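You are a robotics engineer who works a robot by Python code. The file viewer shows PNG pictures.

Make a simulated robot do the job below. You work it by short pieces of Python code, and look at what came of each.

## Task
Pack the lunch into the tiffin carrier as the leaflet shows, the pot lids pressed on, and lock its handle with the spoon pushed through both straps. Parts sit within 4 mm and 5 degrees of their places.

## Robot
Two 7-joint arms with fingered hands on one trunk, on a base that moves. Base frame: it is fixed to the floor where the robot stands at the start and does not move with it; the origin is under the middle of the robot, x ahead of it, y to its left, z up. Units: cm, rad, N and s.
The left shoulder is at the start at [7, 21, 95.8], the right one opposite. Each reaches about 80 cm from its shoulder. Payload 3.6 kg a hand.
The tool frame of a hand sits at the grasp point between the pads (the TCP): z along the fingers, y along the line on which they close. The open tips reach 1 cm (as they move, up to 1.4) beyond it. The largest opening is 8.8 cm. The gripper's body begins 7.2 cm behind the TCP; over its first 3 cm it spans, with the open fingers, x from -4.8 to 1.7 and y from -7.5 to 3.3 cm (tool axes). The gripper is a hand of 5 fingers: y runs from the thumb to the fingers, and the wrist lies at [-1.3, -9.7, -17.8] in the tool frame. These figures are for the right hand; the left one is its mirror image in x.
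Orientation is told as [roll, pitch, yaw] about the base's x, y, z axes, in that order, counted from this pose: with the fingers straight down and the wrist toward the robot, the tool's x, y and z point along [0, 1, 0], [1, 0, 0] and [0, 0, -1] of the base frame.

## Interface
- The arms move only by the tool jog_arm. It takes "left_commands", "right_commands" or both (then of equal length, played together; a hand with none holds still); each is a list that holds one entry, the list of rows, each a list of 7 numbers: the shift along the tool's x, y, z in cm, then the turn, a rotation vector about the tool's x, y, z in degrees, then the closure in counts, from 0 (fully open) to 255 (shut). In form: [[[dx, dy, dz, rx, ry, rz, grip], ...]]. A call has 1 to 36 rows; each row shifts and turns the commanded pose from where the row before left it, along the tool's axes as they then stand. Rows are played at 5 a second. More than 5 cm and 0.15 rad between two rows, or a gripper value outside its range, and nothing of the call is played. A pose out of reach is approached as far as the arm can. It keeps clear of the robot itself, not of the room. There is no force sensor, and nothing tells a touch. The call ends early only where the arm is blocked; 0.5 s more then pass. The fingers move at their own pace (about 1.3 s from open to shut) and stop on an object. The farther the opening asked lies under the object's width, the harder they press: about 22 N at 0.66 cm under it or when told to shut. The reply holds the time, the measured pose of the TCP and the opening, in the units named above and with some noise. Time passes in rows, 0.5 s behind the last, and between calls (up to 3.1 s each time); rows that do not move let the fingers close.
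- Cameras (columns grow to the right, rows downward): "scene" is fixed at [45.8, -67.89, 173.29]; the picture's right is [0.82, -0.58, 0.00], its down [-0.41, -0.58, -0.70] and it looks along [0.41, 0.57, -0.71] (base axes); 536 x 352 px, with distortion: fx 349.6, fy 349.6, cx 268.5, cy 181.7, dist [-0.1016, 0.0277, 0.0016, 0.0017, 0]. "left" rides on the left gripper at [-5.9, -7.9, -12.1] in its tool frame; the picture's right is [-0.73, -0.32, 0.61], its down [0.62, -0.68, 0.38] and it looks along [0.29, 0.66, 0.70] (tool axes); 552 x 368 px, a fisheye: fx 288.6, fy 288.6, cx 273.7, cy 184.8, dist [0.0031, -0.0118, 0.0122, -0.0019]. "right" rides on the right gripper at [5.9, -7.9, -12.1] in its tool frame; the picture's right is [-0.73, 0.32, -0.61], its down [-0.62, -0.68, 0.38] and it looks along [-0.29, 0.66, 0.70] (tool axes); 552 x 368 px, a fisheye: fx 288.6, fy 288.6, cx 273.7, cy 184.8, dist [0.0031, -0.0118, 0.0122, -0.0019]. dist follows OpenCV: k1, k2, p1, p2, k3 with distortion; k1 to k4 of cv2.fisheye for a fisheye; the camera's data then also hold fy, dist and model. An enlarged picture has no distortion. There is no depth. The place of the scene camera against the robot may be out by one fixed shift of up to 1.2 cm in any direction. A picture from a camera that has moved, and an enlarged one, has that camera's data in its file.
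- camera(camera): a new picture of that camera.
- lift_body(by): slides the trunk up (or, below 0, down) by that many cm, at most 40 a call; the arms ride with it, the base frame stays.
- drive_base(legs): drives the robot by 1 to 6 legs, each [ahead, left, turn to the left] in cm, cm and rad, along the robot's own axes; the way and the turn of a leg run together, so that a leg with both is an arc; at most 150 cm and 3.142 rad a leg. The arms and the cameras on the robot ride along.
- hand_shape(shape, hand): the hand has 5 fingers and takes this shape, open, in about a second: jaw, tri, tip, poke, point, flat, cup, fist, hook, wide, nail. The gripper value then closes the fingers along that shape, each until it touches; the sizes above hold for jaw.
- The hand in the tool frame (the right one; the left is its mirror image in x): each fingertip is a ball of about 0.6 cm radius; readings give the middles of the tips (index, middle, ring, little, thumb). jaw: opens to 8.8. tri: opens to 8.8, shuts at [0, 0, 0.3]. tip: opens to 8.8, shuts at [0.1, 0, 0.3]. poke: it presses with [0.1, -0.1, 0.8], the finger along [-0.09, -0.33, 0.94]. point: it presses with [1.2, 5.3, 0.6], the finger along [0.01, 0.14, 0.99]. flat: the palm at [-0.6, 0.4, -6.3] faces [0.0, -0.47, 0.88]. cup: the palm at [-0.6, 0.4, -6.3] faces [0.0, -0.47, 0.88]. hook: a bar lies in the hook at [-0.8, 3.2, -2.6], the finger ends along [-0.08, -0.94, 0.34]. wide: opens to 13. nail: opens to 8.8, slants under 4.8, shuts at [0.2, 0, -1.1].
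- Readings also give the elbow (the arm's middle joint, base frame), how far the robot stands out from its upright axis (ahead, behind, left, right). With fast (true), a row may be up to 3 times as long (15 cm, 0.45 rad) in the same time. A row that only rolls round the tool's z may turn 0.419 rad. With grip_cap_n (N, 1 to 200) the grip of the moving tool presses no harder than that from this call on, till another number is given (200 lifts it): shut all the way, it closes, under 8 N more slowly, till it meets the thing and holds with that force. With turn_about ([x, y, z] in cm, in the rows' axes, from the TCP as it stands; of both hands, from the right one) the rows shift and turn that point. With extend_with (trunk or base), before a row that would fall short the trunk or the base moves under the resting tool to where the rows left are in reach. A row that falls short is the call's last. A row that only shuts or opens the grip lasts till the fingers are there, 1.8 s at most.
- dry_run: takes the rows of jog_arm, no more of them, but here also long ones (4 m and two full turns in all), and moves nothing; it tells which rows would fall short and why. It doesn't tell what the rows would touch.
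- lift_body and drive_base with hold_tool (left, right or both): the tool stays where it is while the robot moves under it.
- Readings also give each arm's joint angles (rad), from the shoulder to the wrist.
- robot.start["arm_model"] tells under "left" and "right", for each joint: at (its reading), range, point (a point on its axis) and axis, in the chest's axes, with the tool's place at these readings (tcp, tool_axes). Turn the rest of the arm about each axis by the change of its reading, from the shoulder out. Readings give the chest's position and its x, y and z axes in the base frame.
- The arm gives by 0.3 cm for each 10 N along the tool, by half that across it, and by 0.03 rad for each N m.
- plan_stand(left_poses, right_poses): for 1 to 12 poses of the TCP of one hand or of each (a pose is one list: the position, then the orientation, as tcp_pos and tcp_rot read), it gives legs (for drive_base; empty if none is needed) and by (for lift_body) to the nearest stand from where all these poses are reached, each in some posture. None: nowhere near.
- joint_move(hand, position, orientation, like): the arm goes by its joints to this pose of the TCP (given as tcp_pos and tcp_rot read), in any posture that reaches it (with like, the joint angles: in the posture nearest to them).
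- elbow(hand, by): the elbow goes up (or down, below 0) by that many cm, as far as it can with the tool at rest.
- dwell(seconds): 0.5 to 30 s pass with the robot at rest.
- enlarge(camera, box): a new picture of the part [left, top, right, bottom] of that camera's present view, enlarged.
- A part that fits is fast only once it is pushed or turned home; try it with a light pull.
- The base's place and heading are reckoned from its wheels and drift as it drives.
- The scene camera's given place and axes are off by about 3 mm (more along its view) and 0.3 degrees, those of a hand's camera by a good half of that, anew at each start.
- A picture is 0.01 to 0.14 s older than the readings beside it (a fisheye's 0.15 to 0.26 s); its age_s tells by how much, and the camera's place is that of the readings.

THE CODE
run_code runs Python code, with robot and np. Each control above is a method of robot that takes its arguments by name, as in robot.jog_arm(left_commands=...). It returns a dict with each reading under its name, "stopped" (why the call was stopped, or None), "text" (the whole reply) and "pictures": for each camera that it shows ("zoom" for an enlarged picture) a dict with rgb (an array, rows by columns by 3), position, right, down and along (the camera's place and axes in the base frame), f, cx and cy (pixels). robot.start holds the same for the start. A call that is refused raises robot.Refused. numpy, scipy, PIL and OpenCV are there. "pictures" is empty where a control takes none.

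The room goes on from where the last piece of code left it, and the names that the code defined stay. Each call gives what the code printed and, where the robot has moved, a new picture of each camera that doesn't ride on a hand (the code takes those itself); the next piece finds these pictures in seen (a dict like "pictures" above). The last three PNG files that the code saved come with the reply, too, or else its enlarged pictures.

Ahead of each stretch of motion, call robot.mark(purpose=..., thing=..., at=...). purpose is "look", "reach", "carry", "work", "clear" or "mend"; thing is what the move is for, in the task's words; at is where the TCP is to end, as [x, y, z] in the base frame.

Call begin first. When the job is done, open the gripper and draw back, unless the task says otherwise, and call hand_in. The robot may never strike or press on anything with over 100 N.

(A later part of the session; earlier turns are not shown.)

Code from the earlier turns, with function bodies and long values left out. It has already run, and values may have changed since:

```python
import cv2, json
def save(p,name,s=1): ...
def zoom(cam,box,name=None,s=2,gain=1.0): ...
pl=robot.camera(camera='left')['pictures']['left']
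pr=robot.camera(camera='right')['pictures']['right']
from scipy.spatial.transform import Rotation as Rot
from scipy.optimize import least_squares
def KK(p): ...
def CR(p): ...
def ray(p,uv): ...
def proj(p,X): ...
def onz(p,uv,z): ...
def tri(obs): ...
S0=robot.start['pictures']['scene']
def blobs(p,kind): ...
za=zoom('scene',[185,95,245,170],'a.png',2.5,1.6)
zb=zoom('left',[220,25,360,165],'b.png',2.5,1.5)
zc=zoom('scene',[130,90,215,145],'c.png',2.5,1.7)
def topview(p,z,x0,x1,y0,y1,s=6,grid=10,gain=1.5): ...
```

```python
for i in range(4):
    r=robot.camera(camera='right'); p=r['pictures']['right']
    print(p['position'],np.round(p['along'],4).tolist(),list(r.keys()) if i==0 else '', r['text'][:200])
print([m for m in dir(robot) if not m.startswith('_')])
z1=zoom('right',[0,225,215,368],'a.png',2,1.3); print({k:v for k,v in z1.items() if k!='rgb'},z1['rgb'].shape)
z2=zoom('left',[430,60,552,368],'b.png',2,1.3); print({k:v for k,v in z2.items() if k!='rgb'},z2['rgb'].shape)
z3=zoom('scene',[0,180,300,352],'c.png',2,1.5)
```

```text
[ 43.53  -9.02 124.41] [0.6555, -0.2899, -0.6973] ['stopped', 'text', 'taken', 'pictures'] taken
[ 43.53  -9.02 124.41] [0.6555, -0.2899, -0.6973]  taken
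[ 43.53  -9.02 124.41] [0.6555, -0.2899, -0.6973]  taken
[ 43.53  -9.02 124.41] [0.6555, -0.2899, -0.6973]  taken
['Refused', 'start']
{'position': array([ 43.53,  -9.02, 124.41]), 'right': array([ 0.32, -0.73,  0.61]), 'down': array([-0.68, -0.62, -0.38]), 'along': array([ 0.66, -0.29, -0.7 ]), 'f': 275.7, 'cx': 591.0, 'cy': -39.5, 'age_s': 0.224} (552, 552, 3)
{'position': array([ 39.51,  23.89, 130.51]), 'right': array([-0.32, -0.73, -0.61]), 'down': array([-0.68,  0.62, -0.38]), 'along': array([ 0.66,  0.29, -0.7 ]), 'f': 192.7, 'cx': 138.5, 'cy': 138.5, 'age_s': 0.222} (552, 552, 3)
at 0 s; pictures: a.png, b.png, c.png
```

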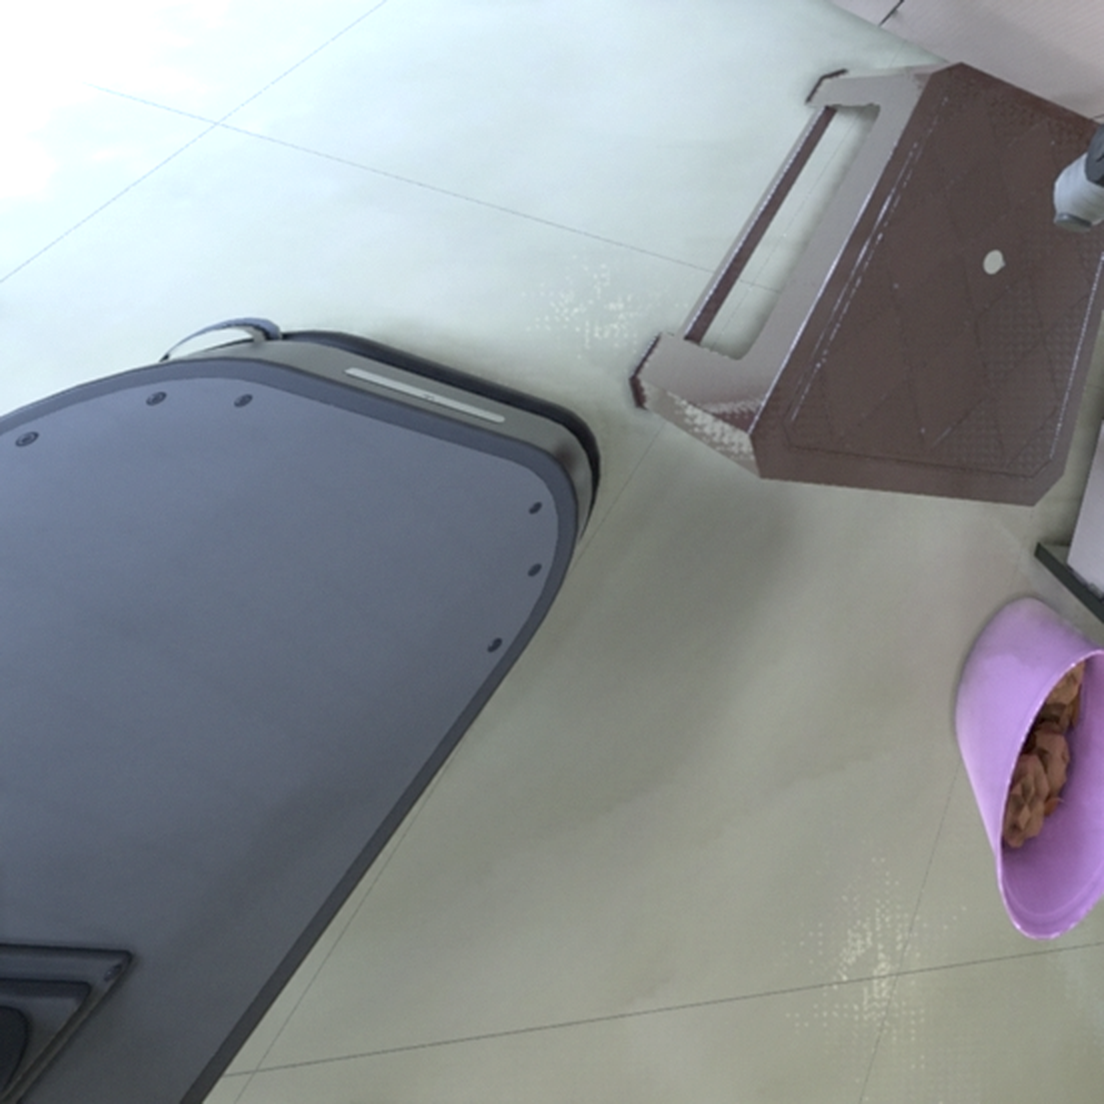

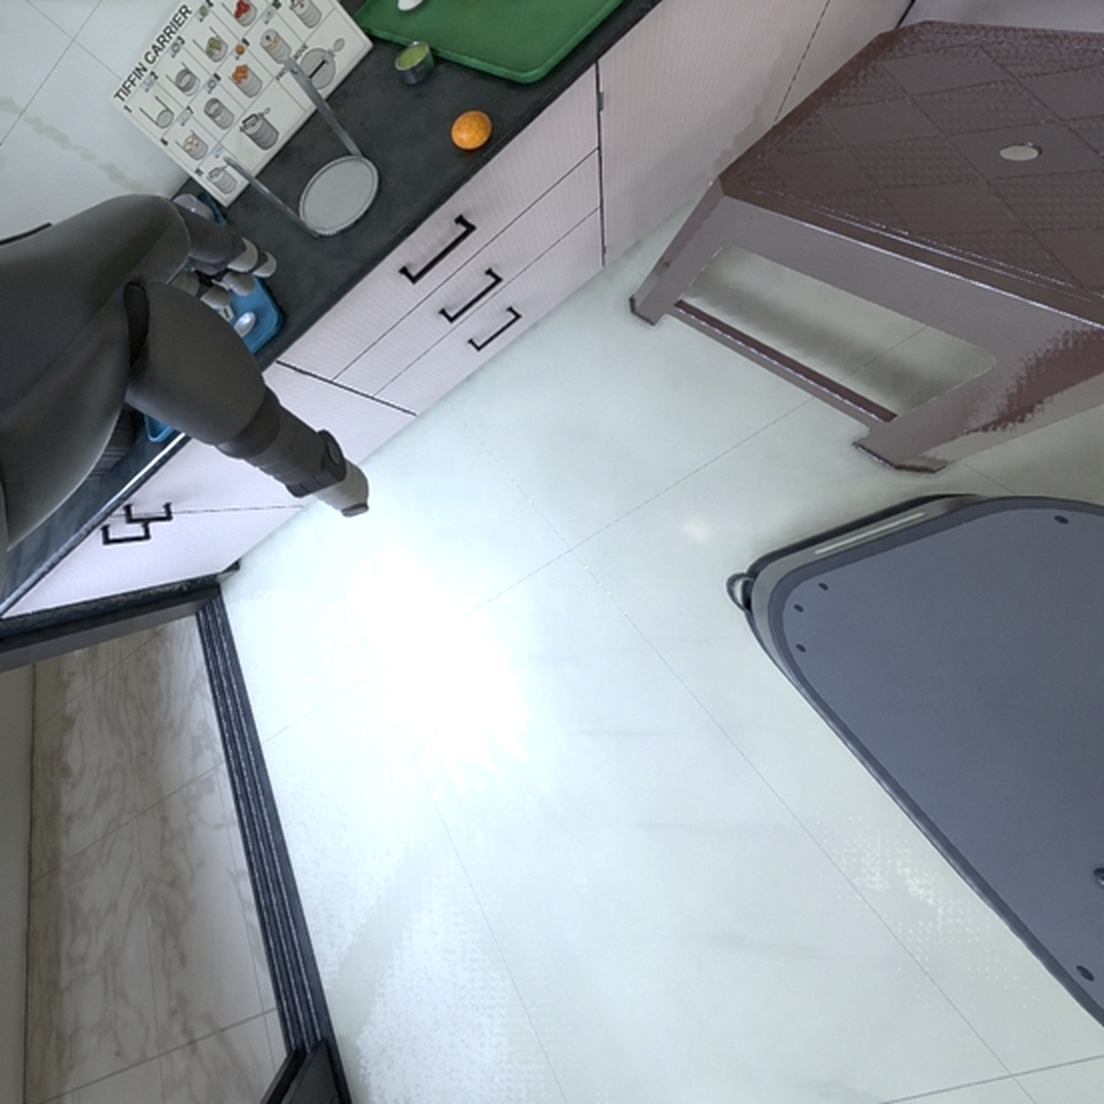

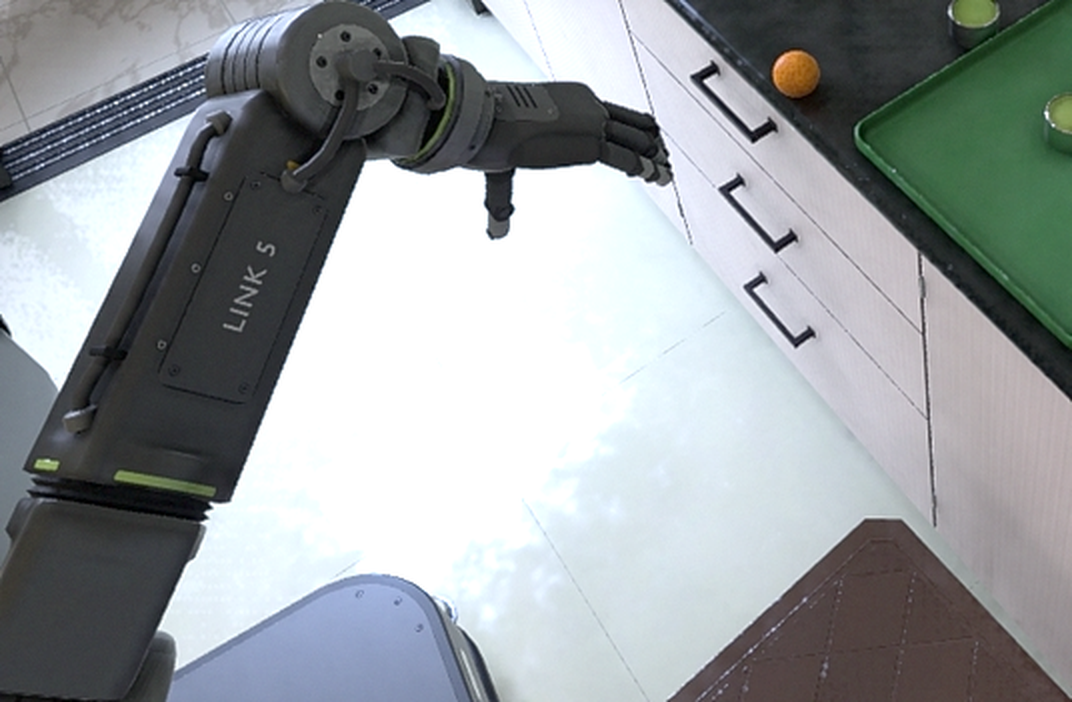

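```python
h=lambda u,v,s=2:[(u+0.5)/s-0.5,(v+0.5)/s-0.5]
print('screwL1',tri([(z1,h(243,400)),(z2,h(823,586))]))
print('screwL2',tri([(z1,h(156,398)),(z2,h(798,608))]))
print('screwR1',tri([(z1,h(535,507)),(z2,h(1060,519))]))
print('stool hole',tri([(z1,h(993,262)),(z2,h(1021,152))]))
print('stool corner',tri([(z1,h(931,68)),(z2,h(719,180))]))
for n,q in [('far foot',(808,100)),('far foot2',(822,76)),('far foot3',(846,72)),('near foot',(660,334)),('near foot2',(631,378)),('near3',(636,405))]: print(n,onz(z1,h(*q),0.5))
for n,q in [('far foot',(654,324)),('far foot2',(630,308)),('near foot',(853,444)),('near foot2',(898,471)),('near3',(937,472))]: print('L',n,onz(z2,h(*q),0.5))
for zz in (8,15,25):
  print('base outline z',zz,[onz(z1,h(*q),zz)[:2].round(1).tolist() for q in [(320,332),(440,366),(560,405),(598,455),(593,510),(560,590),(430,790),(200,1100)]])
  print('   L',[onz(z2,h(*q),zz)[:2].round(1).tolist() for q in [(728,580),(750,635),(820,725),(1100,1020),(850,522)]])
for P in ([135,-35.6,87,0,-0.9,-0.3],[135,-35.6,87,0,-0.5,-0.3],[135,-35.6,87,0,0,0],[87,27,90,0,0,0.1],[130,-4,87,0,-0.6,0]):
    r=robot.plan_stand(right_poses=[P]); print(P,r['text'])
```

```text
screwL1 (array([20.08, 10.51, 25.81]), array([0.16, 0.16]))
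screwL2 (array([18.83, 15.06, 25.61]), array([0.16, 0.16]))
screwR1 (array([ 19.03, -14.31,  25.97]), array([0.18, 0.18]))
stool hole (array([ 51.37, -36.61,  50.19]), array([0.16, 0.16]))
stool corner (array([ 65.49, -16.97,  54.72]), array([0.75, 0.75]))
far foot [65.16 -8.77  0.5 ]
far foot2 [69.65 -7.88  0.5 ]
far foot3 [ 72.31 -10.72   0.5 ]
near foot [ 30.72 -14.31   0.5 ]
near foot2 [ 25.74 -14.98   0.5 ]
near3 [ 23.58 -17.74   0.5 ]
L far foot [64.54 -9.55  0.5 ]
L far foot2 [70.51 -8.99  0.5 ]
L near foot [ 30.52 -14.68   0.5 ]
L near foot2 [ 25.03 -15.53   0.5 ]
L near3 [ 23.17 -19.09   0.5 ]
base outline z 8 [[22.0, 14.1], [22.5, 3.0], [22.7, -10.0], [19.9, -17.3], [15.8, -20.8], [9.7, -23.1], [-3.5, -24.2], [-18.3, -23.6]]
   L [[21.0, 18.9], [14.0, 22.4], [3.1, 23.4], [-21.1, 21.3], [22.4, -2.2]]
base outline z 15 [[23.3, 12.8], [23.7, 2.2], [23.9, -10.0], [21.3, -16.8], [17.4, -20.1], [11.7, -22.3], [-0.7, -23.3], [-14.6, -22.7]]
   L [[22.0, 19.2], [15.4, 22.5], [5.2, 23.4], [-17.6, 21.4], [23.3, -0.8]]
base outline z 25 [[25.1, 10.8], [25.5, 1.2], [25.7, -9.9], [23.3, -16.1], [19.8, -19.0], [14.6, -21.1], [3.3, -22.0], [-9.3, -21.5]]
   L [[23.5, 19.6], [17.5, 22.6], [8.2, 23.5], [-12.7, 21.6], [24.7, 1.4]]
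[135, -35.6, 87, 0, -0.9, -0.3] legs: None
by: None
[135, -35.6, 87, 0, -0.5, -0.3] legs: None
by: None
[135, -35.6, 87, 0, 0, 0] legs: None
by: None
[87, 27, 90, 0, 0, 0.1] legs: [[30.0, 22.5, 0.0]]
by: 0.0
[130, -4, 87, 0, -0.6, 0] legs: [[45.0, 15.0, 0.0], [0.0, 0.0, 1.047]]
by: 0.0
at 0 s; pictures: scene
```

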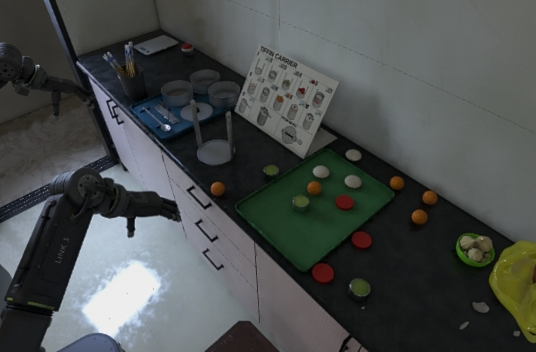

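```python
def zoomat(cam,p,X,half,name=None,s=2,gain=1.4):
    u,v=proj(p,X); H,W=p['rgb'].shape[:2]
    hw=half*(W/H if cam=='scene' else 1)
    box=[int(max(0,u-hw)),int(max(0,v-half)),int(min(W,u+hw)),int(min(H,v+half))]
    return zoom(cam,box,name,s,gain)
def ballfit(z,X):
    hsv=cv2.cvtColor(cv2.GaussianBlur(z['rgb'].astype(np.uint8),(3,3),0),cv2.COLOR_RGB2HSV)
    H,S,V=[hsv[...,i].astype(int) for i in range(3)]
    m=((H>3)&(H<26)&(S>120)&(V>25)).astype(np.uint8)
    m=cv2.morphologyEx(m,cv2.MORPH_OPEN,np.ones((5,5)))
    cs,_=cv2.findContours(m,cv2.RETR_EXTERNAL,cv2.CHAIN_APPROX_NONE)
    cs=[c[:,0,:].astype(float) for c in cs if len(c)>60]
    u=proj(z,X); c=min(cs,key=lambda c:np.linalg.norm(c.mean(0)-u))
    d=ray(z,c)
    def res(q):
        a=ray(z,q[:2]); return (np.arccos(np.clip(d@a,-1,1))-q[2])*z['f']
    r=least_squares(res,[*c.mean(0),0.02],loss='soft_l1',f_scale=0.5)
    return r.x[:2],r.x[2]+0.5/z['f'],np.std(r.fun)
balls0=[[77.5,8.3,87.4],[105.8,-9.7,86.8],[132,-24.2,86],[136,-35.6,86],[126,-38.9,86]]
OB=[]
for i,X in enumerate(balls0):
    for cam,p in (('scene',S0),('left',pl),('right',pr)):
        if cam=='left' and i>1: continue
        z=zoomat(cam,p,X,30 if cam=='scene' else 32)
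        c,a,e=ballfit(z,X); OB.append((i,cam,z,c,a))
        print(i,cam,c,round(a,5),round(e,2),round(a*np.linalg.norm(X-p['position']),3))
for i in range(5): print(tri([(z,c) for j,cam,z,c,a in OB if j==i]))
```

```text
0 scene [287.83 167.96] 0.01975 2.31 2.353
0 left [255.4  303.63] 0.03869 0.31 2.304
0 right [313.06 319.99] 0.04279 0.3 2.274
1 scene [270.99 175.62] 0.0196 0.85 2.358
1 left [326.27 136.17] 0.02703 0.46 2.33
1 right [284.65 323.11] 0.032 1.86 2.328
2 scene [268.38 174.69] 0.01846 0.54 2.405
2 right [262.85 326.06] 0.02397 2.19 2.34
3 scene [267.28 172.15] 0.01851 0.59 2.399
3 right [260.91 324.25] 0.02252 1.05 2.333
4 scene [268.42 172.29] 0.01978 0.39 2.414
4 right [254.16 322.36] 0.02454 0.54 2.35
(array([78.06,  8.28, 87.2 ]), array([0.74, 0.4 , 0.39]))
(array([104.83, -10.51,  87.23]), array([0.88, 0.59, 0.59]))
(array([131.8 , -24.58,  85.84]), array([0.66, 0.66]))
(array([135.76, -35.91,  85.76]), array([0.68, 0.68]))
(array([125.87, -39.13,  85.76]), array([0.63, 0.63]))
at 0 s; pictures: 036_zoom.png, 037_zoom.png, 038_zoom.png
```

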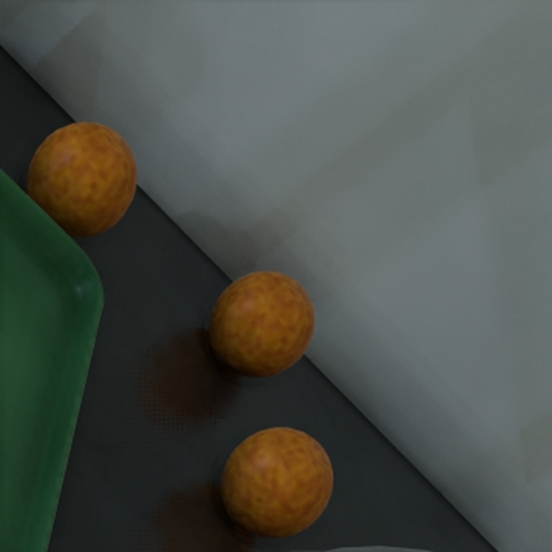

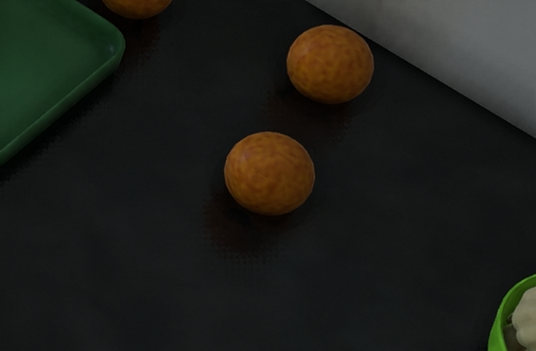

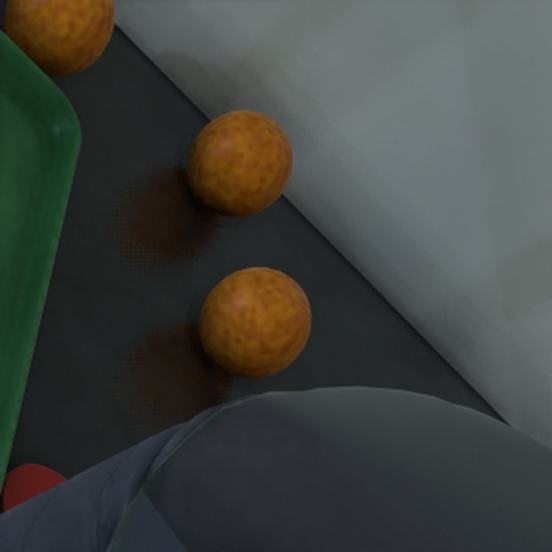

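```python
def corr(p,q):
    # q: shift (base) 3, rotvec (base) 3
    o=dict(p); R=Rot.from_rotvec(q[3:6]).as_matrix()
    o['position']=np.array(p['position'])+q[:3]
    for k in ('right','down','along'): o[k]=R@np.array(p[k])
    return o
H25=lambda u,v:h(u,v,2.5)
PT={'holeL':[('scene',za,H25(418,125))], 
    'topL':[('scene',za,H25(408,58)),('left',zb,H25(205,797))],
    'topR':[('scene',za,H25(828,192)),('left',zb,H25(585,175))],
    'leaf':[('scene',za,H25(900,192)),('left',zb,H25(203,1100))],
    'screw1':[('right',z1,h(243,400)),('left',z2,h(823,586)),('scene',z3,h(398,601))],
    'screw2':[('right',z1,h(156,398)),('left',z2,h(798,608)),('scene',z3,h(360,595))],
    'screw3':[('right',z1,h(535,507)),('left',z2,h(1060,519))],
    'stool':[('right',z1,h(993,262)),('left',z2,h(1021,152))]}
del PT['holeL']
for k,v in PT.items(): print(k,tri([(z,c) for _,z,c in v]))
zs1=zoom('scene',[170,170,270,280],'a.png',2.5,1.4)
zl1=zoom('left',[350,120,450,250],'b.png',2,1.3)
zr1=zoom('right',[30,50,210,200],'c.png',2,1.3)
```

```text
topL (array([ 84.81,  33.76, 106.52]), array([0.73, 0.73]))
topR (array([ 91.41,  20.16, 106.55]), array([0.81, 0.81]))
leaf (array([108.38,  46.79,  85.68]), array([0.6, 0.6]))
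screw1 (array([20.8 , 10.62, 30.77]), array([1.19, 0.49, 0.86]))
screw2 (array([18.45, 15.04, 28.78]), array([1.44, 0.86, 2.15]))
screw3 (array([ 19.03, -14.31,  25.97]), array([0.18, 0.18]))
stool (array([ 51.37, -36.61,  50.19]), array([0.16, 0.16]))
at 0 s; pictures: a.png, b.png, c.png
```

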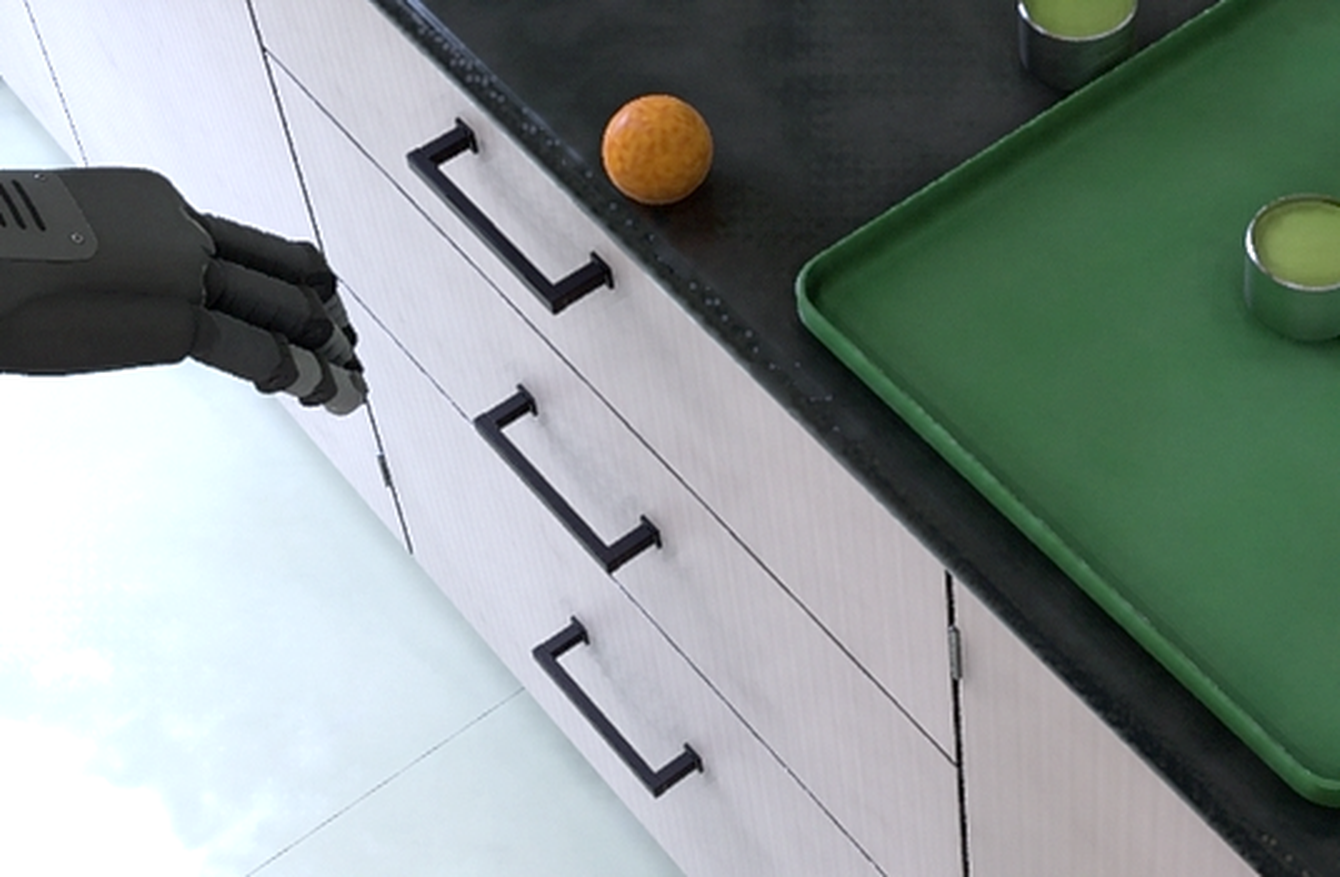

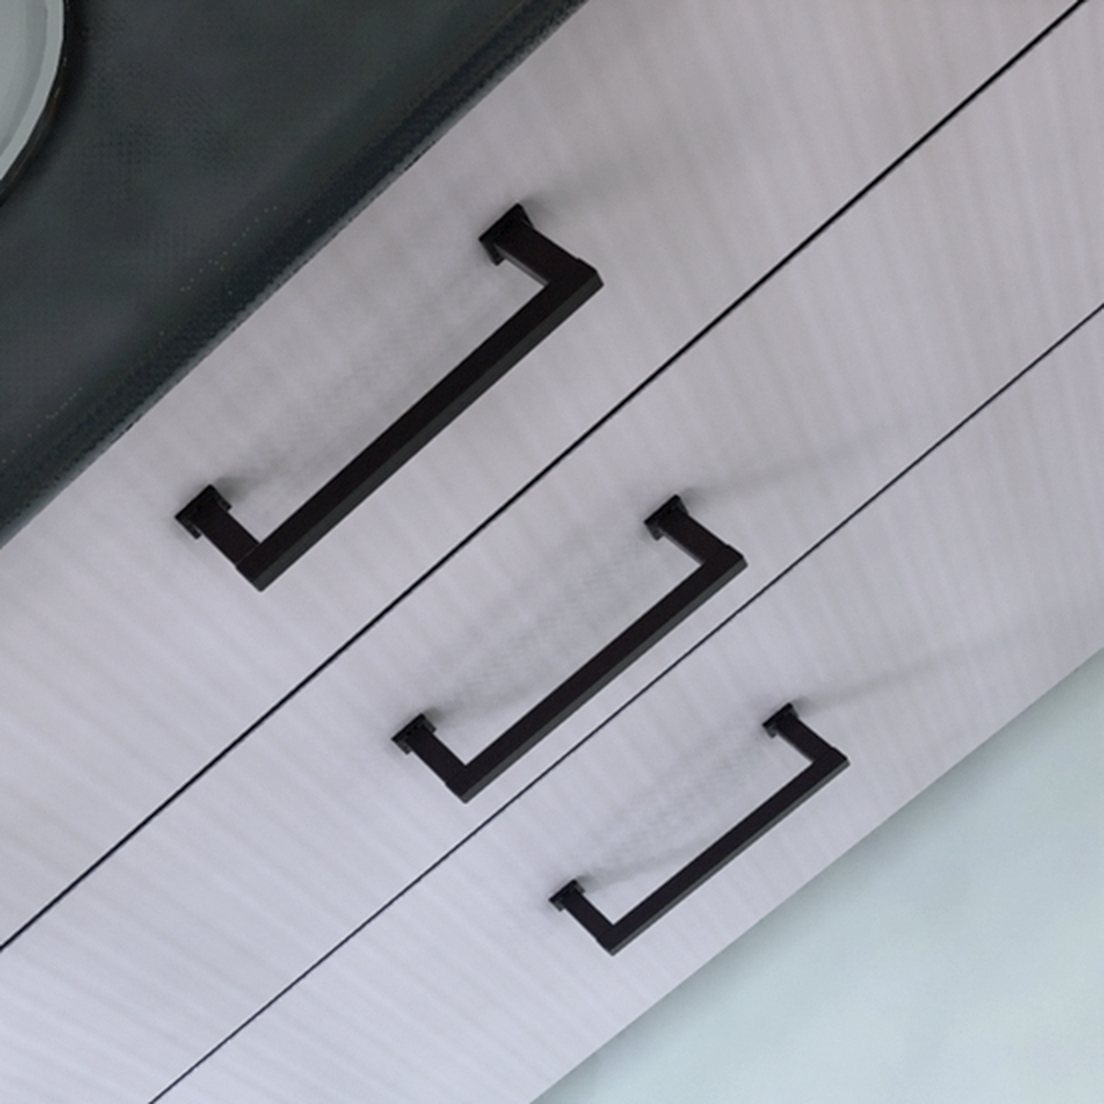

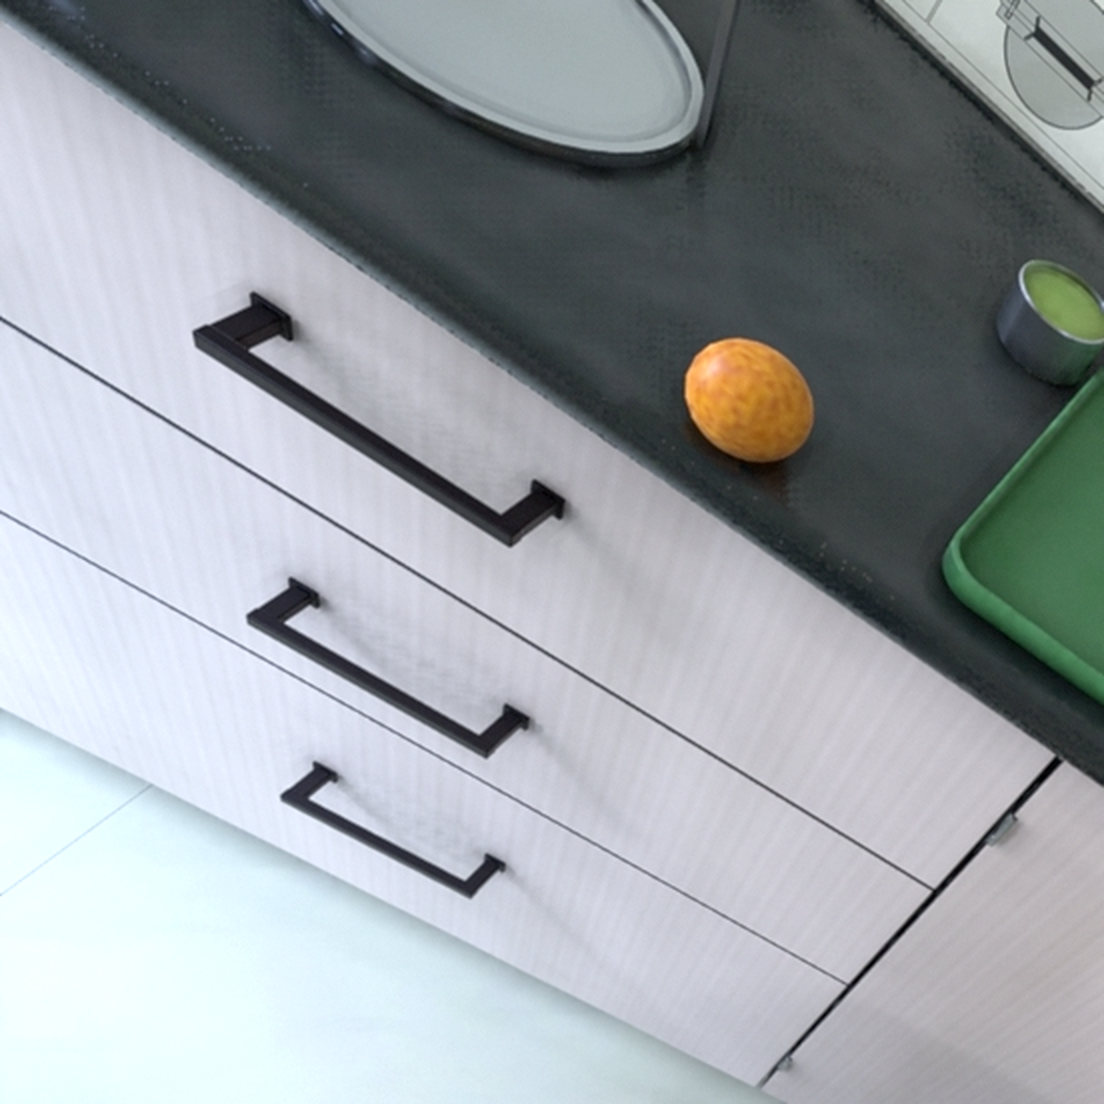

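```python
PT['screw1'][2]=('scene',z3,h(419,628)); PT['screw2'][2]=('scene',z3,h(398,601))
for n,(a,b,c) in {'h1r':((556,314),(604,282),(511,547)),'h1l':((409,163),(261,591),(193,345)),'h2r':((611,574),(747,564),(486,758)),'h2l':((475,428),(465,802),(247,622)),'h3r':((657,798),(849,763),(471,898)),'h3l':((533,657),(612,955),(281,800))}.items():
    PT[n]=[('scene',zs1,H25(*a)),('left',zl1,h(*b)),('right',zr1,h(*c))]
for i in range(5): PT['b%d'%i]=[(cam,z,c) for j,cam,z,c,a in OB if j==i]
names=list(PT); X0=np.array([tri([(z,c) for _,z,c in PT[n]])[0] for n in names])
ci={'scene':0,'left':1,'right':2}
def bres(x,verbose=False):
    q=x[:18].reshape(3,6); X=x[18:-2].reshape(-1,3); R,zb_=x[-2:]
    r=[]
    for n,Xi in zip(names,X):
        for cam,z,c in PT[n]:
            zc_=corr(z,q[ci[cam]]); e=(proj(zc_,Xi)-c)/z['f']/0.0006
            r+=list(e)
            if verbose: print(n,cam,e.round(1),end=' | ')
        if verbose: print(Xi)
    for j,cam,z,c,a in OB:
        r.append((R/np.linalg.norm(X[names.index('b%d'%j)]-z['position']-q[ci[cam]][:3])-a)/0.0003)
    for j in (0,2,3,4): r.append((X[names.index('b%d'%j)][2]-zb_)/0.03)
    r.append((X[names.index('topL')][2]-X[names.index('topR')][2])/0.05)
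    for k in '123': r.append((X[names.index('h%sl'%k)][2]-X[names.index('h%sr'%k)][2])/0.1)
    r+=list(q[0,:3]/0.8)+list(q[0,3:]/0.005)
    for k in (1,2): r+=list(q[k,:3]/0.15)+list(q[k,3:]/0.003)
    return np.array(r)
sol=least_squares(bres,np.r_[np.zeros(18),X0.ravel(),2.3,87.3],loss='soft_l1')
bres(sol.x,True); Q=sol.x[:18].reshape(3,6); print(Q[:,:3],np.degrees(Q[:,3:]),sol.x[-2:])
```

```text
topL scene [0.2 1. ] | topL left [-0.2  0. ] | [ 84.43  33.57 105.96]
topR scene [-0.3  2.7] | topR left [-0.5 -0.3] | [ 90.95  20.04 105.95]
leaf scene [ 0.1 -2.7] | leaf left [0.5 0.2] | [107.69  46.53  85.5 ]
screw1 right [0.2 0.3] | screw1 left [-0.2  0.1] | screw1 scene [-0.1 -0.6] | [19.87 10.38 23.99]
screw2 right [-0.1  0.1] | screw2 left [-0.1 -0.5] | screw2 scene [-0.8  0.5] | [18.63 14.99 23.89]
screw3 right [ 0.  -0.6] | screw3 left [0.2 0.4] | [ 18.78 -14.9   24.01]
stool right [-0.3  0.9] | stool left [-0.3 -0.4] | [ 51.79 -37.93  48.14]
h1r scene [-0.4 -0.1] | h1r left [-0.1 -0.1] | h1r right [0.  0.1] | [74.16 14.16 72.84]
h1l scene [-0.6  0.8] | h1l left [-0.1  0.2] | h1l right [ 0.2 -0.2] | [72.74 26.9  72.86]
h2r scene [-0.9 -0.3] | h2r left [0.1 0. ] | h2r right [ 0.3 -0.1] | [74.2  14.27 51.65]
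h2l scene [ 0.5 -0.4] | h2l left [-0.3  0. ] | h2l right [-0.1  0.5] | [72.84 26.97 51.69]
h3r scene [0.2 0. ] | h3r left [ 0.1 -0.2] | h3r right [-0.2 -0. ] | [74.28 14.35 28.88]
h3l scene [0.9 0.3] | h3l left [ 0.2 -0.1] | h3l right [-0.3 -0.2] | [72.91 27.05 28.89]
b0 scene [ 0.7 -0.4] | b0 left [0.5 0.3] | b0 right [-0.  -0.2] | [78.01  8.16 86.88]
b1 scene [ 0.4 -0.7] | b1 left [0.5 0.3] | b1 right [ 0.1 -0.2] | [104.26 -10.56  87.31]
b2 scene [0.1 0.1] | b2 right [-0.1 -0.1] | [129.22 -24.84  86.88]
b3 scene [0.  0.1] | b3 right [ 0.  -0.1] | [132.98 -35.87  86.88]
b4 scene [-0.1 -0.2] | b4 right [0.2 0.1] | [123.43 -39.01  86.88]
[[ 0.14  0.39 -1.86]
 [ 0.13  0.1  -0.14]
 [-0.14 -0.13  0.24]] [[ 0.13  0.21  0.08]
 [ 0.01 -0.07  0.06]
 [-0.22 -0.13 -0.01]] [ 2.31 86.88]
at 0 s; pictures: none, as the robot has not moved
```

```python
QS=Q[0].copy()
def zs(box,name=None,s=2.5,gain=1.6):
    return corr(zoom('scene',box,name,s,gain),QS)
SC=corr(S0,QS)
zt=zs([158,64,242,116],'a.png')
zp=zs([255,155,365,220],'b.png')
zq=zs([300,225,385,305],'c.png')
```

```text
at 0 s; pictures: a.png, b.png, c.png
```

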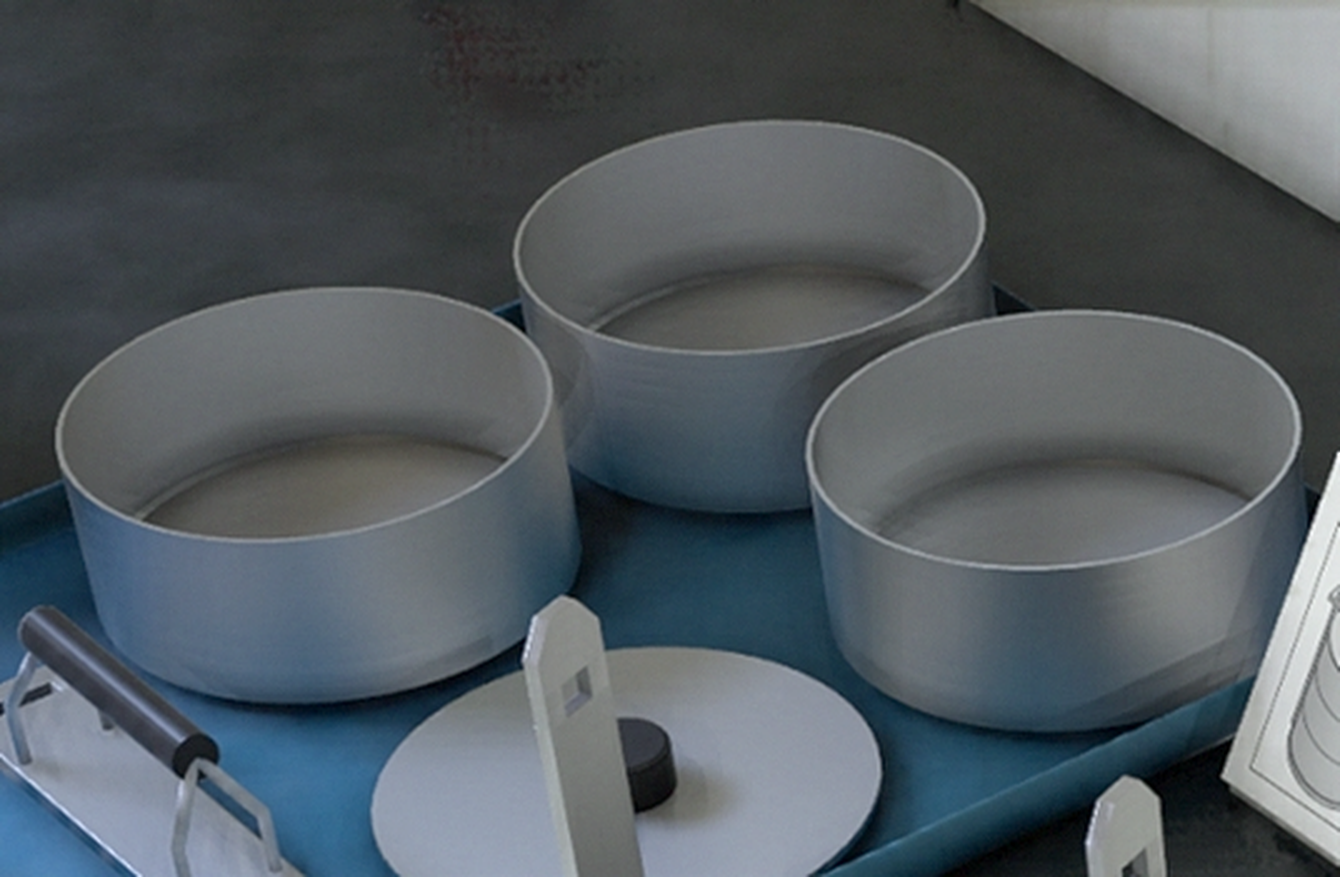

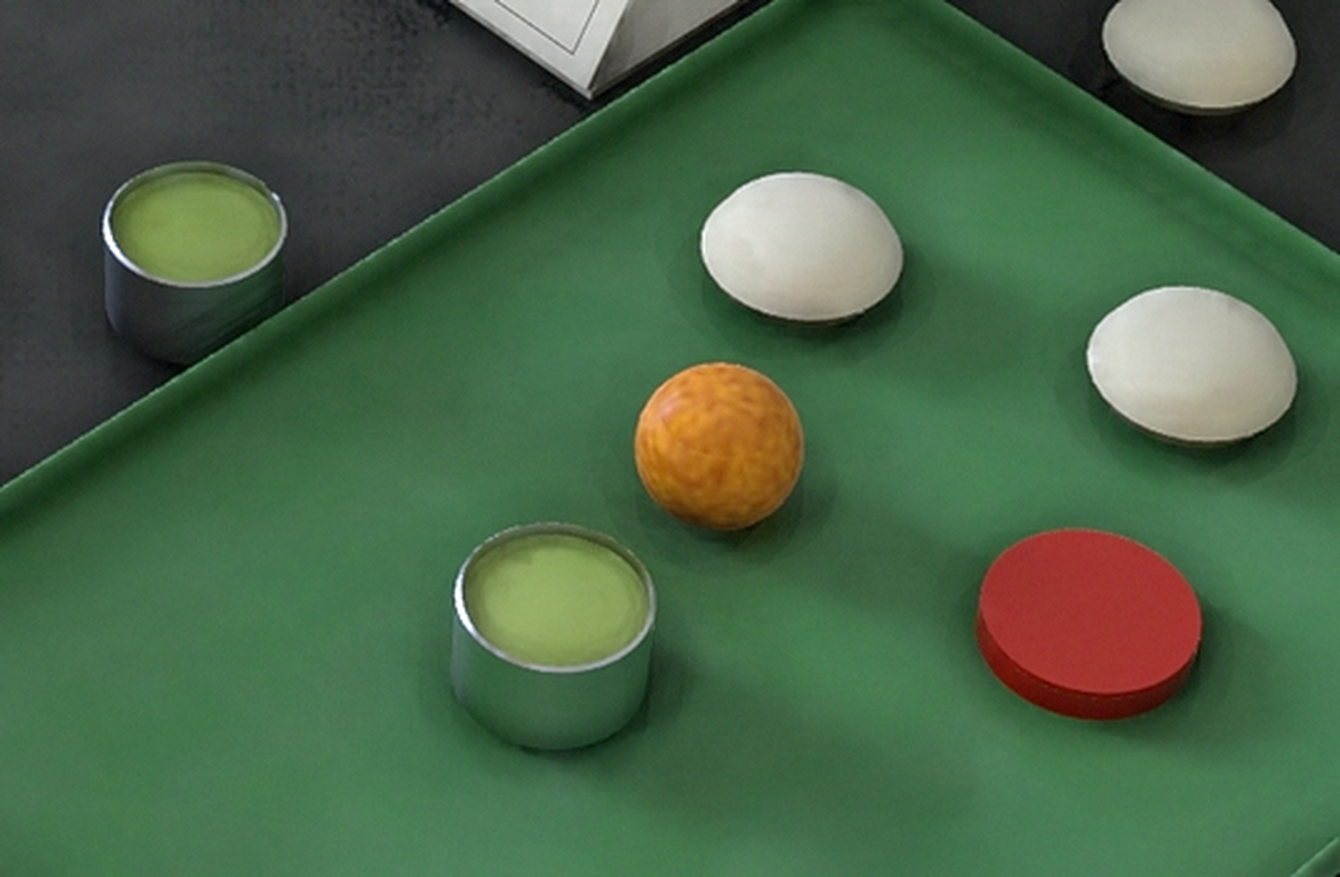

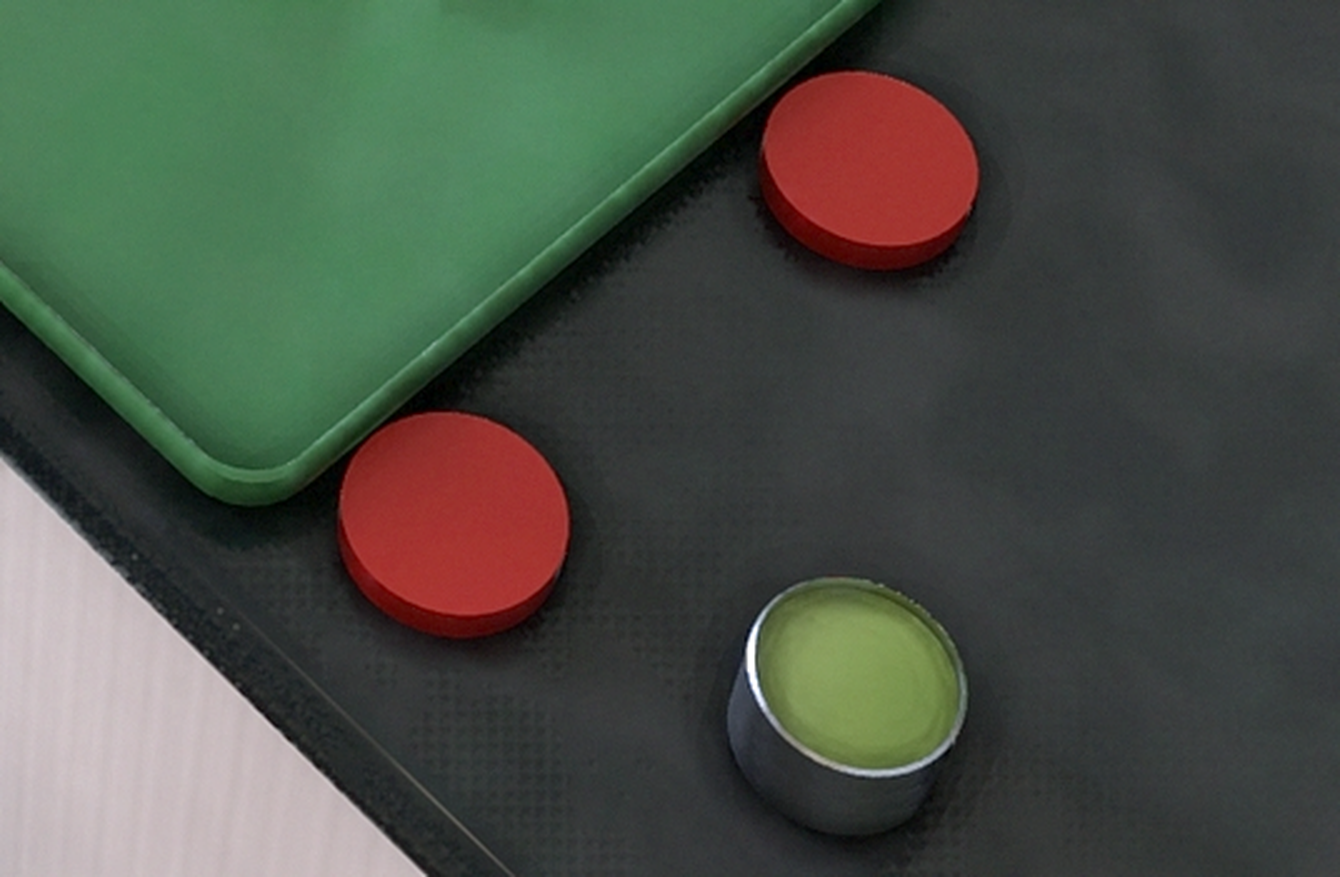

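```python
ZC=84.57; ZT=85.0
def circ(P):
    P=np.array(P)[:,:2]; A=np.c_[2*P,np.ones(len(P))]; s=np.linalg.lstsq(A,(P**2).sum(1),rcond=None)[0]
    r=np.sqrt(s[2]+s[:2]@s[:2]); return s[:2],r,np.std(np.linalg.norm(P-s[:2],axis=1))
def cyl(z,top,bot,z0,s=2.5):
    top=np.array([h(*q,s) for q in top]); bot=np.array([h(*q,s) for q in bot])
    def f(x):
        return np.r_[np.linalg.norm(onz(z,top,z0+x[3])[:,:2]-x[:2],axis=1)-x[2],np.linalg.norm(onz(z,bot,z0).reshape(-1,3)[:,:2]-x[:2],axis=1)-x[2]]
    c,r,_=circ(onz(z,top,z0+3)); o=least_squares(f,[*c,r,3]); return o.x,np.abs(o.fun).max()
print('tinA',cyl(zt,[(55,440),(100,358),(200,305),(330,286),(470,308),(553,395),(500,475),(380,528),(260,542),(130,518)],[(300,705),(200,690),(450,675)],ZT))
print('tinB',cyl(zt,[(513,255),(560,178),(660,133),(790,119),(920,146),(987,220),(935,300),(830,343),(715,355),(590,334)],[(735,514),(650,502)],ZT))
print('tinC',cyl(zt,[(806,455),(850,378),(960,323),(1085,309),(1230,341),(1302,425),(1255,505),(1150,555),(1030,571),(890,546)],[(1050,731),(950,718)],ZT))
print('pot1',cyl(zp,[(102,232),(130,180),(195,160),(262,181),(288,228),(258,270),(190,287),(128,270)],[(170,364),(130,349)],ZC))
print('pot2',cyl(zp,[(454,598),(485,543),(552,521),(625,544),(657,600),(628,652),(560,673),(485,652)],[(553,750),(490,732),(615,733)],ZT))
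print('pot3',cyl(zq,[(744,665),(770,602),(840,576),(925,606),(968,695),(945,752),(875,778),(785,742)],[(855,835),(790,816)],ZC))
print('lid1',cyl(zp,[(979,605),(1010,548),(1080,528),(1165,555),(1202,622),(1170,675),(1105,694),(1020,668)],[(1100,720),(1040,708),(1150,708)],ZT))
print('lid2',cyl(zq,[(762,150),(790,90),(855,70),(940,100),(979,175),(950,228),(885,246),(800,216)],[(882,270),(820,254)],ZC))
print('lid3',cyl(zq,[(339,505),(372,437),(445,410),(530,440),(570,520),(540,588),(460,614),(375,582)],[(462,638),(400,622)],ZC))
for zz in (85,85.4,85.8):
    zaC=corr(za,QS); zbC=corr(zb,Q[1])
    print(zz,'base outer S',circ(onz(zaC,[H25(*q) for q in [(463,680),(480,622),(600,540),(710,522),(800,537),(907,650),(820,772),(680,813),(560,792),(490,745)]],zz)),
      'inner',circ(onz(zaC,[H25(*q) for q in [(480,685),(510,612),(600,552),(710,533),(800,549),(810,760),(680,800),(560,777)]],zz)))
    print(zz,'base outer L',circ(onz(zbC,[H25(*q) for q in [(665,1110),(705,975),(830,840),(990,785),(1110,825),(1155,930),(1115,1080),(990,1215),(830,1268)]],zz)),
      'inner',circ(onz(zbC,[H25(*q) for q in [(682,1110),(720,985),(835,858),(990,802),(1095,840),(1135,935),(1098,1075),(980,1200),(830,1252)]],zz)))
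print('toplid',circ(onz(corr(zc,QS),[H25(*q) for q in [(801,378),(850,290),(940,238),(1095,219),(1240,250),(1302,340),(1250,430),(1130,488),(980,500),(860,465)]],85.6)))
for n,q in [('idli1',[(700,245),(903,258),(805,322),(740,302),(870,304)]),('idli2',[(1087,358),(1297,378),(1200,442),(1130,420),(1265,423)]),('idli3',[(1102,38),(1297,55),(1210,109),(1140,88),(1265,95)])]:
    print(n,circ(onz(zp,[H25(*a) for a in q],(ZC if n=='idli3' else ZT)+1.3)))
```

```text
tinA (array([92.18, 71.58,  7.14,  5.27]), np.float64(0.2171749521481834))
tinB (array([107.52,  73.23,   7.18,   5.26]), np.float64(0.11194432196919646))
tinC (array([109.17,  57.73,   7.14,   5.23]), np.float64(0.09749218122874748))
pot1 (array([97.36,  4.6 ,  2.67,  3.18]), np.float64(0.048996161134408744))
pot2 (array([ 96.61, -12.8 ,   2.66,   3.08]), np.float64(0.07908076923603602))
pot3 (array([ 90.57, -45.18,   2.67,   2.93]), np.float64(0.05557612250153943))
lid1 (array([109.23, -20.14,   2.96,   1.07]), np.float64(0.08050796037339047))
lid2 (array([103.17, -33.86,   2.97,   1.11]), np.float64(0.05229940204998229))
lid3 (array([ 86.41, -35.49,   2.95,   1.15]), np.float64(0.06673573505619368))
85 base outer S (array([87.85, 27.5 ]), np.float64(7.326372778848413), np.float64(0.06934330348719864)) inner (array([87.84, 27.51]), np.float64(6.731249588887856), np.float64(0.052144356567823))
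85 base outer L (array([88.24, 26.95]), np.float64(7.468952761515287), np.float64(0.11003597239342106)) inner (array([88.15, 26.92]), np.float64(6.867596051034707), np.float64(0.0476143656659051))
85.4 base outer S (array([87.65, 27.07]), np.float64(7.2924671573868824), np.float64(0.06902239055116076)) inner (array([87.65, 27.07]), np.float64(6.700098129985799), np.float64(0.05190303840554195))
85.4 base outer L (array([87.81, 26.93]), np.float64(7.403106342814582), np.float64(0.10906589332855315)) inner (array([87.72, 26.89]), np.float64(6.807051203651501), np.float64(0.04719459658208046))
85.8 base outer S (array([87.46, 26.63]), np.float64(7.25856153592473), np.float64(0.06870147761511924)) inner (array([87.46, 26.63]), np.float64(6.6689466710814305), np.float64(0.05166172024325631))
85.8 base outer L (array([87.39, 26.9 ]), np.float64(7.337259924113258), np.float64(0.10809581426368517)) inner (array([87.29, 26.87]), np.float64(6.746506356269707), np.float64(0.04677482749825247))
toplid (array([93.71, 55.65]), np.float64(7.1470462333719), np.float64(0.08884771459487285))
idli1 (array([111.95,  -5.28]), np.float64(2.9199589537183086), np.float64(0.04369011986143217))
idli2 (array([117.77, -15.25]), np.float64(2.9081512127305142), np.float64(0.059019147775829915))
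idli3 (array([128.29,  -5.12]), np.float64(2.938825742382789), np.float64(0.04593590252852304))
at 0 s; pictures: none, as the robot has not moved
```

```python
AM=robot.start['arm_model']
def rod(a,t):
    a=np.asarray(a,float); a=a/np.linalg.norm(a); K=np.array([[0,-a[2],a[1]],[a[2],0,-a[0]],[-a[1],a[0],0]]); return np.eye(3)+np.sin(t)*K+(1-np.cos(t))*K@K
ARM={s:dict(at=np.array(AM[s]['at']),rng=np.array(AM[s]['range']),pt=np.array(AM[s]['point']),ax=np.array(AM[s]['axis'])/np.linalg.norm(AM[s]['axis'],axis=1)[:,None],tcp=np.array(AM[s]['tcp']),R=np.array(AM[s]['tool_axes']).T) for s in ('left','right')}
def fk(s,q,full=False):
    A=ARM[s]; R=np.eye(3); t=np.zeros(3); P=[];W=[]
    for i in range(7):
        P.append(R@A['pt'][i]+t); W.append(R@A['ax'][i])
        Ri=rod(A['ax'][i],q[i]-A['at'][i]); t=R@(A['pt'][i]-Ri@A['pt'][i])+t; R=R@Ri
    p=R@A['tcp']+t; Rt=R@A['R']
    return (p,Rt,np.array(P),np.array(W)) if full else (p,Rt)
R0=np.array([[0,1,0],[1,0,0],[0,0,-1.]])
def rpy2R(e): return Rot.from_euler('xyz',e).as_matrix()@R0
def R2rpy(R): return Rot.from_matrix(R@R0.T).as_euler('xyz')
def Rz(a): return rod([0,0,1],a)
def ik(s,p,R,q0,it=80,margin=0.02,wr=20.):
    A=ARM[s]; q=np.array(q0,float); lo=A['rng'][:,0]+margin; hi=A['rng'][:,1]-margin; q=np.clip(q,lo,hi)
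    for k in range(it):
        pp,RR,P,W=fk(s,q,True); e=np.r_[p-pp,wr*Rot.from_matrix(R@RR.T).as_rotvec()]
        if np.linalg.norm(e)<0.02: break
        J=np.r_[np.cross(W,pp-P).T,wr*W.T]; act=np.ones(7,bool)
        for _ in range(3):
            Ja=J*act; dq=Ja.T@np.linalg.solve(Ja@Ja.T+2.0*np.eye(6),e)
            bad=((q>=hi-1e-6)&(dq>0))|((q<=lo+1e-6)&(dq<0))
            if not bad.any(): break
            act&=~bad
        m=np.abs(dq).max()
        if m>0.3: dq*=0.3/m
        q=np.clip(q+dq,lo,hi)
    pp,RR=fk(s,q); return q,np.linalg.norm(p-pp),np.linalg.norm(Rot.from_matrix(R@RR.T).as_rotvec())
def tochest(stand,p,R):
    Rb=Rz(stand[2]); return Rb.T@(np.array(p)-[stand[0],stand[1],stand[3]]),Rb.T@R
for s in ('left','right'):
    p,R,P,W=fk(s,ARM[s]['at'],True)
    print(s,'wrist in tool',R.T@(P[5]-p),'j7 axis in tool',R.T@W[6],'upper',np.linalg.norm(P[3]-P[1]),'fore',np.linalg.norm(P[5]-P[3]))
    for e in (0.035,0.15,0.3,0.5,0.8):
        q=ARM[s]['at'].copy(); q[3]=e; p,R,P,W=fk(s,q,True); print('  elbow',e,np.linalg.norm(P[5]-P[1]))
for hand in ('right','left'):
  for P in ([133,-35.9,87,0,-0.9,-0.4],[133,-35.9,87,0,-0.6,-0.4],[133,-35.9,87,0,-0.6,-0.8],[129.2,-24.8,87,0,-0.5,-0.4],[123.4,-39,87,0,-0.5,-0.5]):
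    r=robot.plan_stand(**{hand+'_poses':[P]}); print(hand,P,r['text'].replace('\n',' '))
```

```text
left wrist in tool [  1.26  -9.69 -17.78] j7 axis in tool [ 0.  -0.6 -0.8] upper 30.821080448290584 fore 29.264404999931227
  elbow 0.035 59.89531704678365
  elbow 0.15 60.07081110651695
  elbow 0.3 60.001516583330435
  elbow 0.5 59.3850526149347
  elbow 0.8 57.35215476328082
right wrist in tool [ -1.26  -9.69 -17.78] j7 axis in tool [-0.   0.6  0.8] upper 30.820540228879832 fore 29.265346401503606
  elbow 0.035 59.89552501423121
  elbow 0.15 60.071158195070744
  elbow 0.3 60.00204295416441
  elbow 0.5 59.385812565936796
  elbow 0.8 57.35324859627599
right [133, -35.9, 87, 0, -0.9, -0.4] legs: None by: None
right [133, -35.9, 87, 0, -0.6, -0.4] legs: None by: None
right [133, -35.9, 87, 0, -0.6, -0.8] legs: None by: None
right [129.2, -24.8, 87, 0, -0.5, -0.4] legs: [[45.0, 15.0, 0.0], [0.0, 0.0, 0.524]] by: 0.0
right [123.4, -39, 87, 0, -0.5, -0.5] legs: [[45.0, 15.0, 0.0], [0.0, 0.0, 0.524]] by: 0.0
left [133, -35.9, 87, 0, -0.9, -0.4] legs: None by: None
left [133, -35.9, 87, 0, -0.6, -0.4] legs: None by: None
left [133, -35.9, 87, 0, -0.6, -0.8] legs: None by: None
left [129.2, -24.8, 87, 0, -0.5, -0.4] legs: [[45.0, 15.0, 0.0], [0.0, 0.0, -1.571]] by: 0.0
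left [123.4, -39, 87, 0, -0.5, -0.5] legs: None by: None
at 0 s; pictures: scene
```

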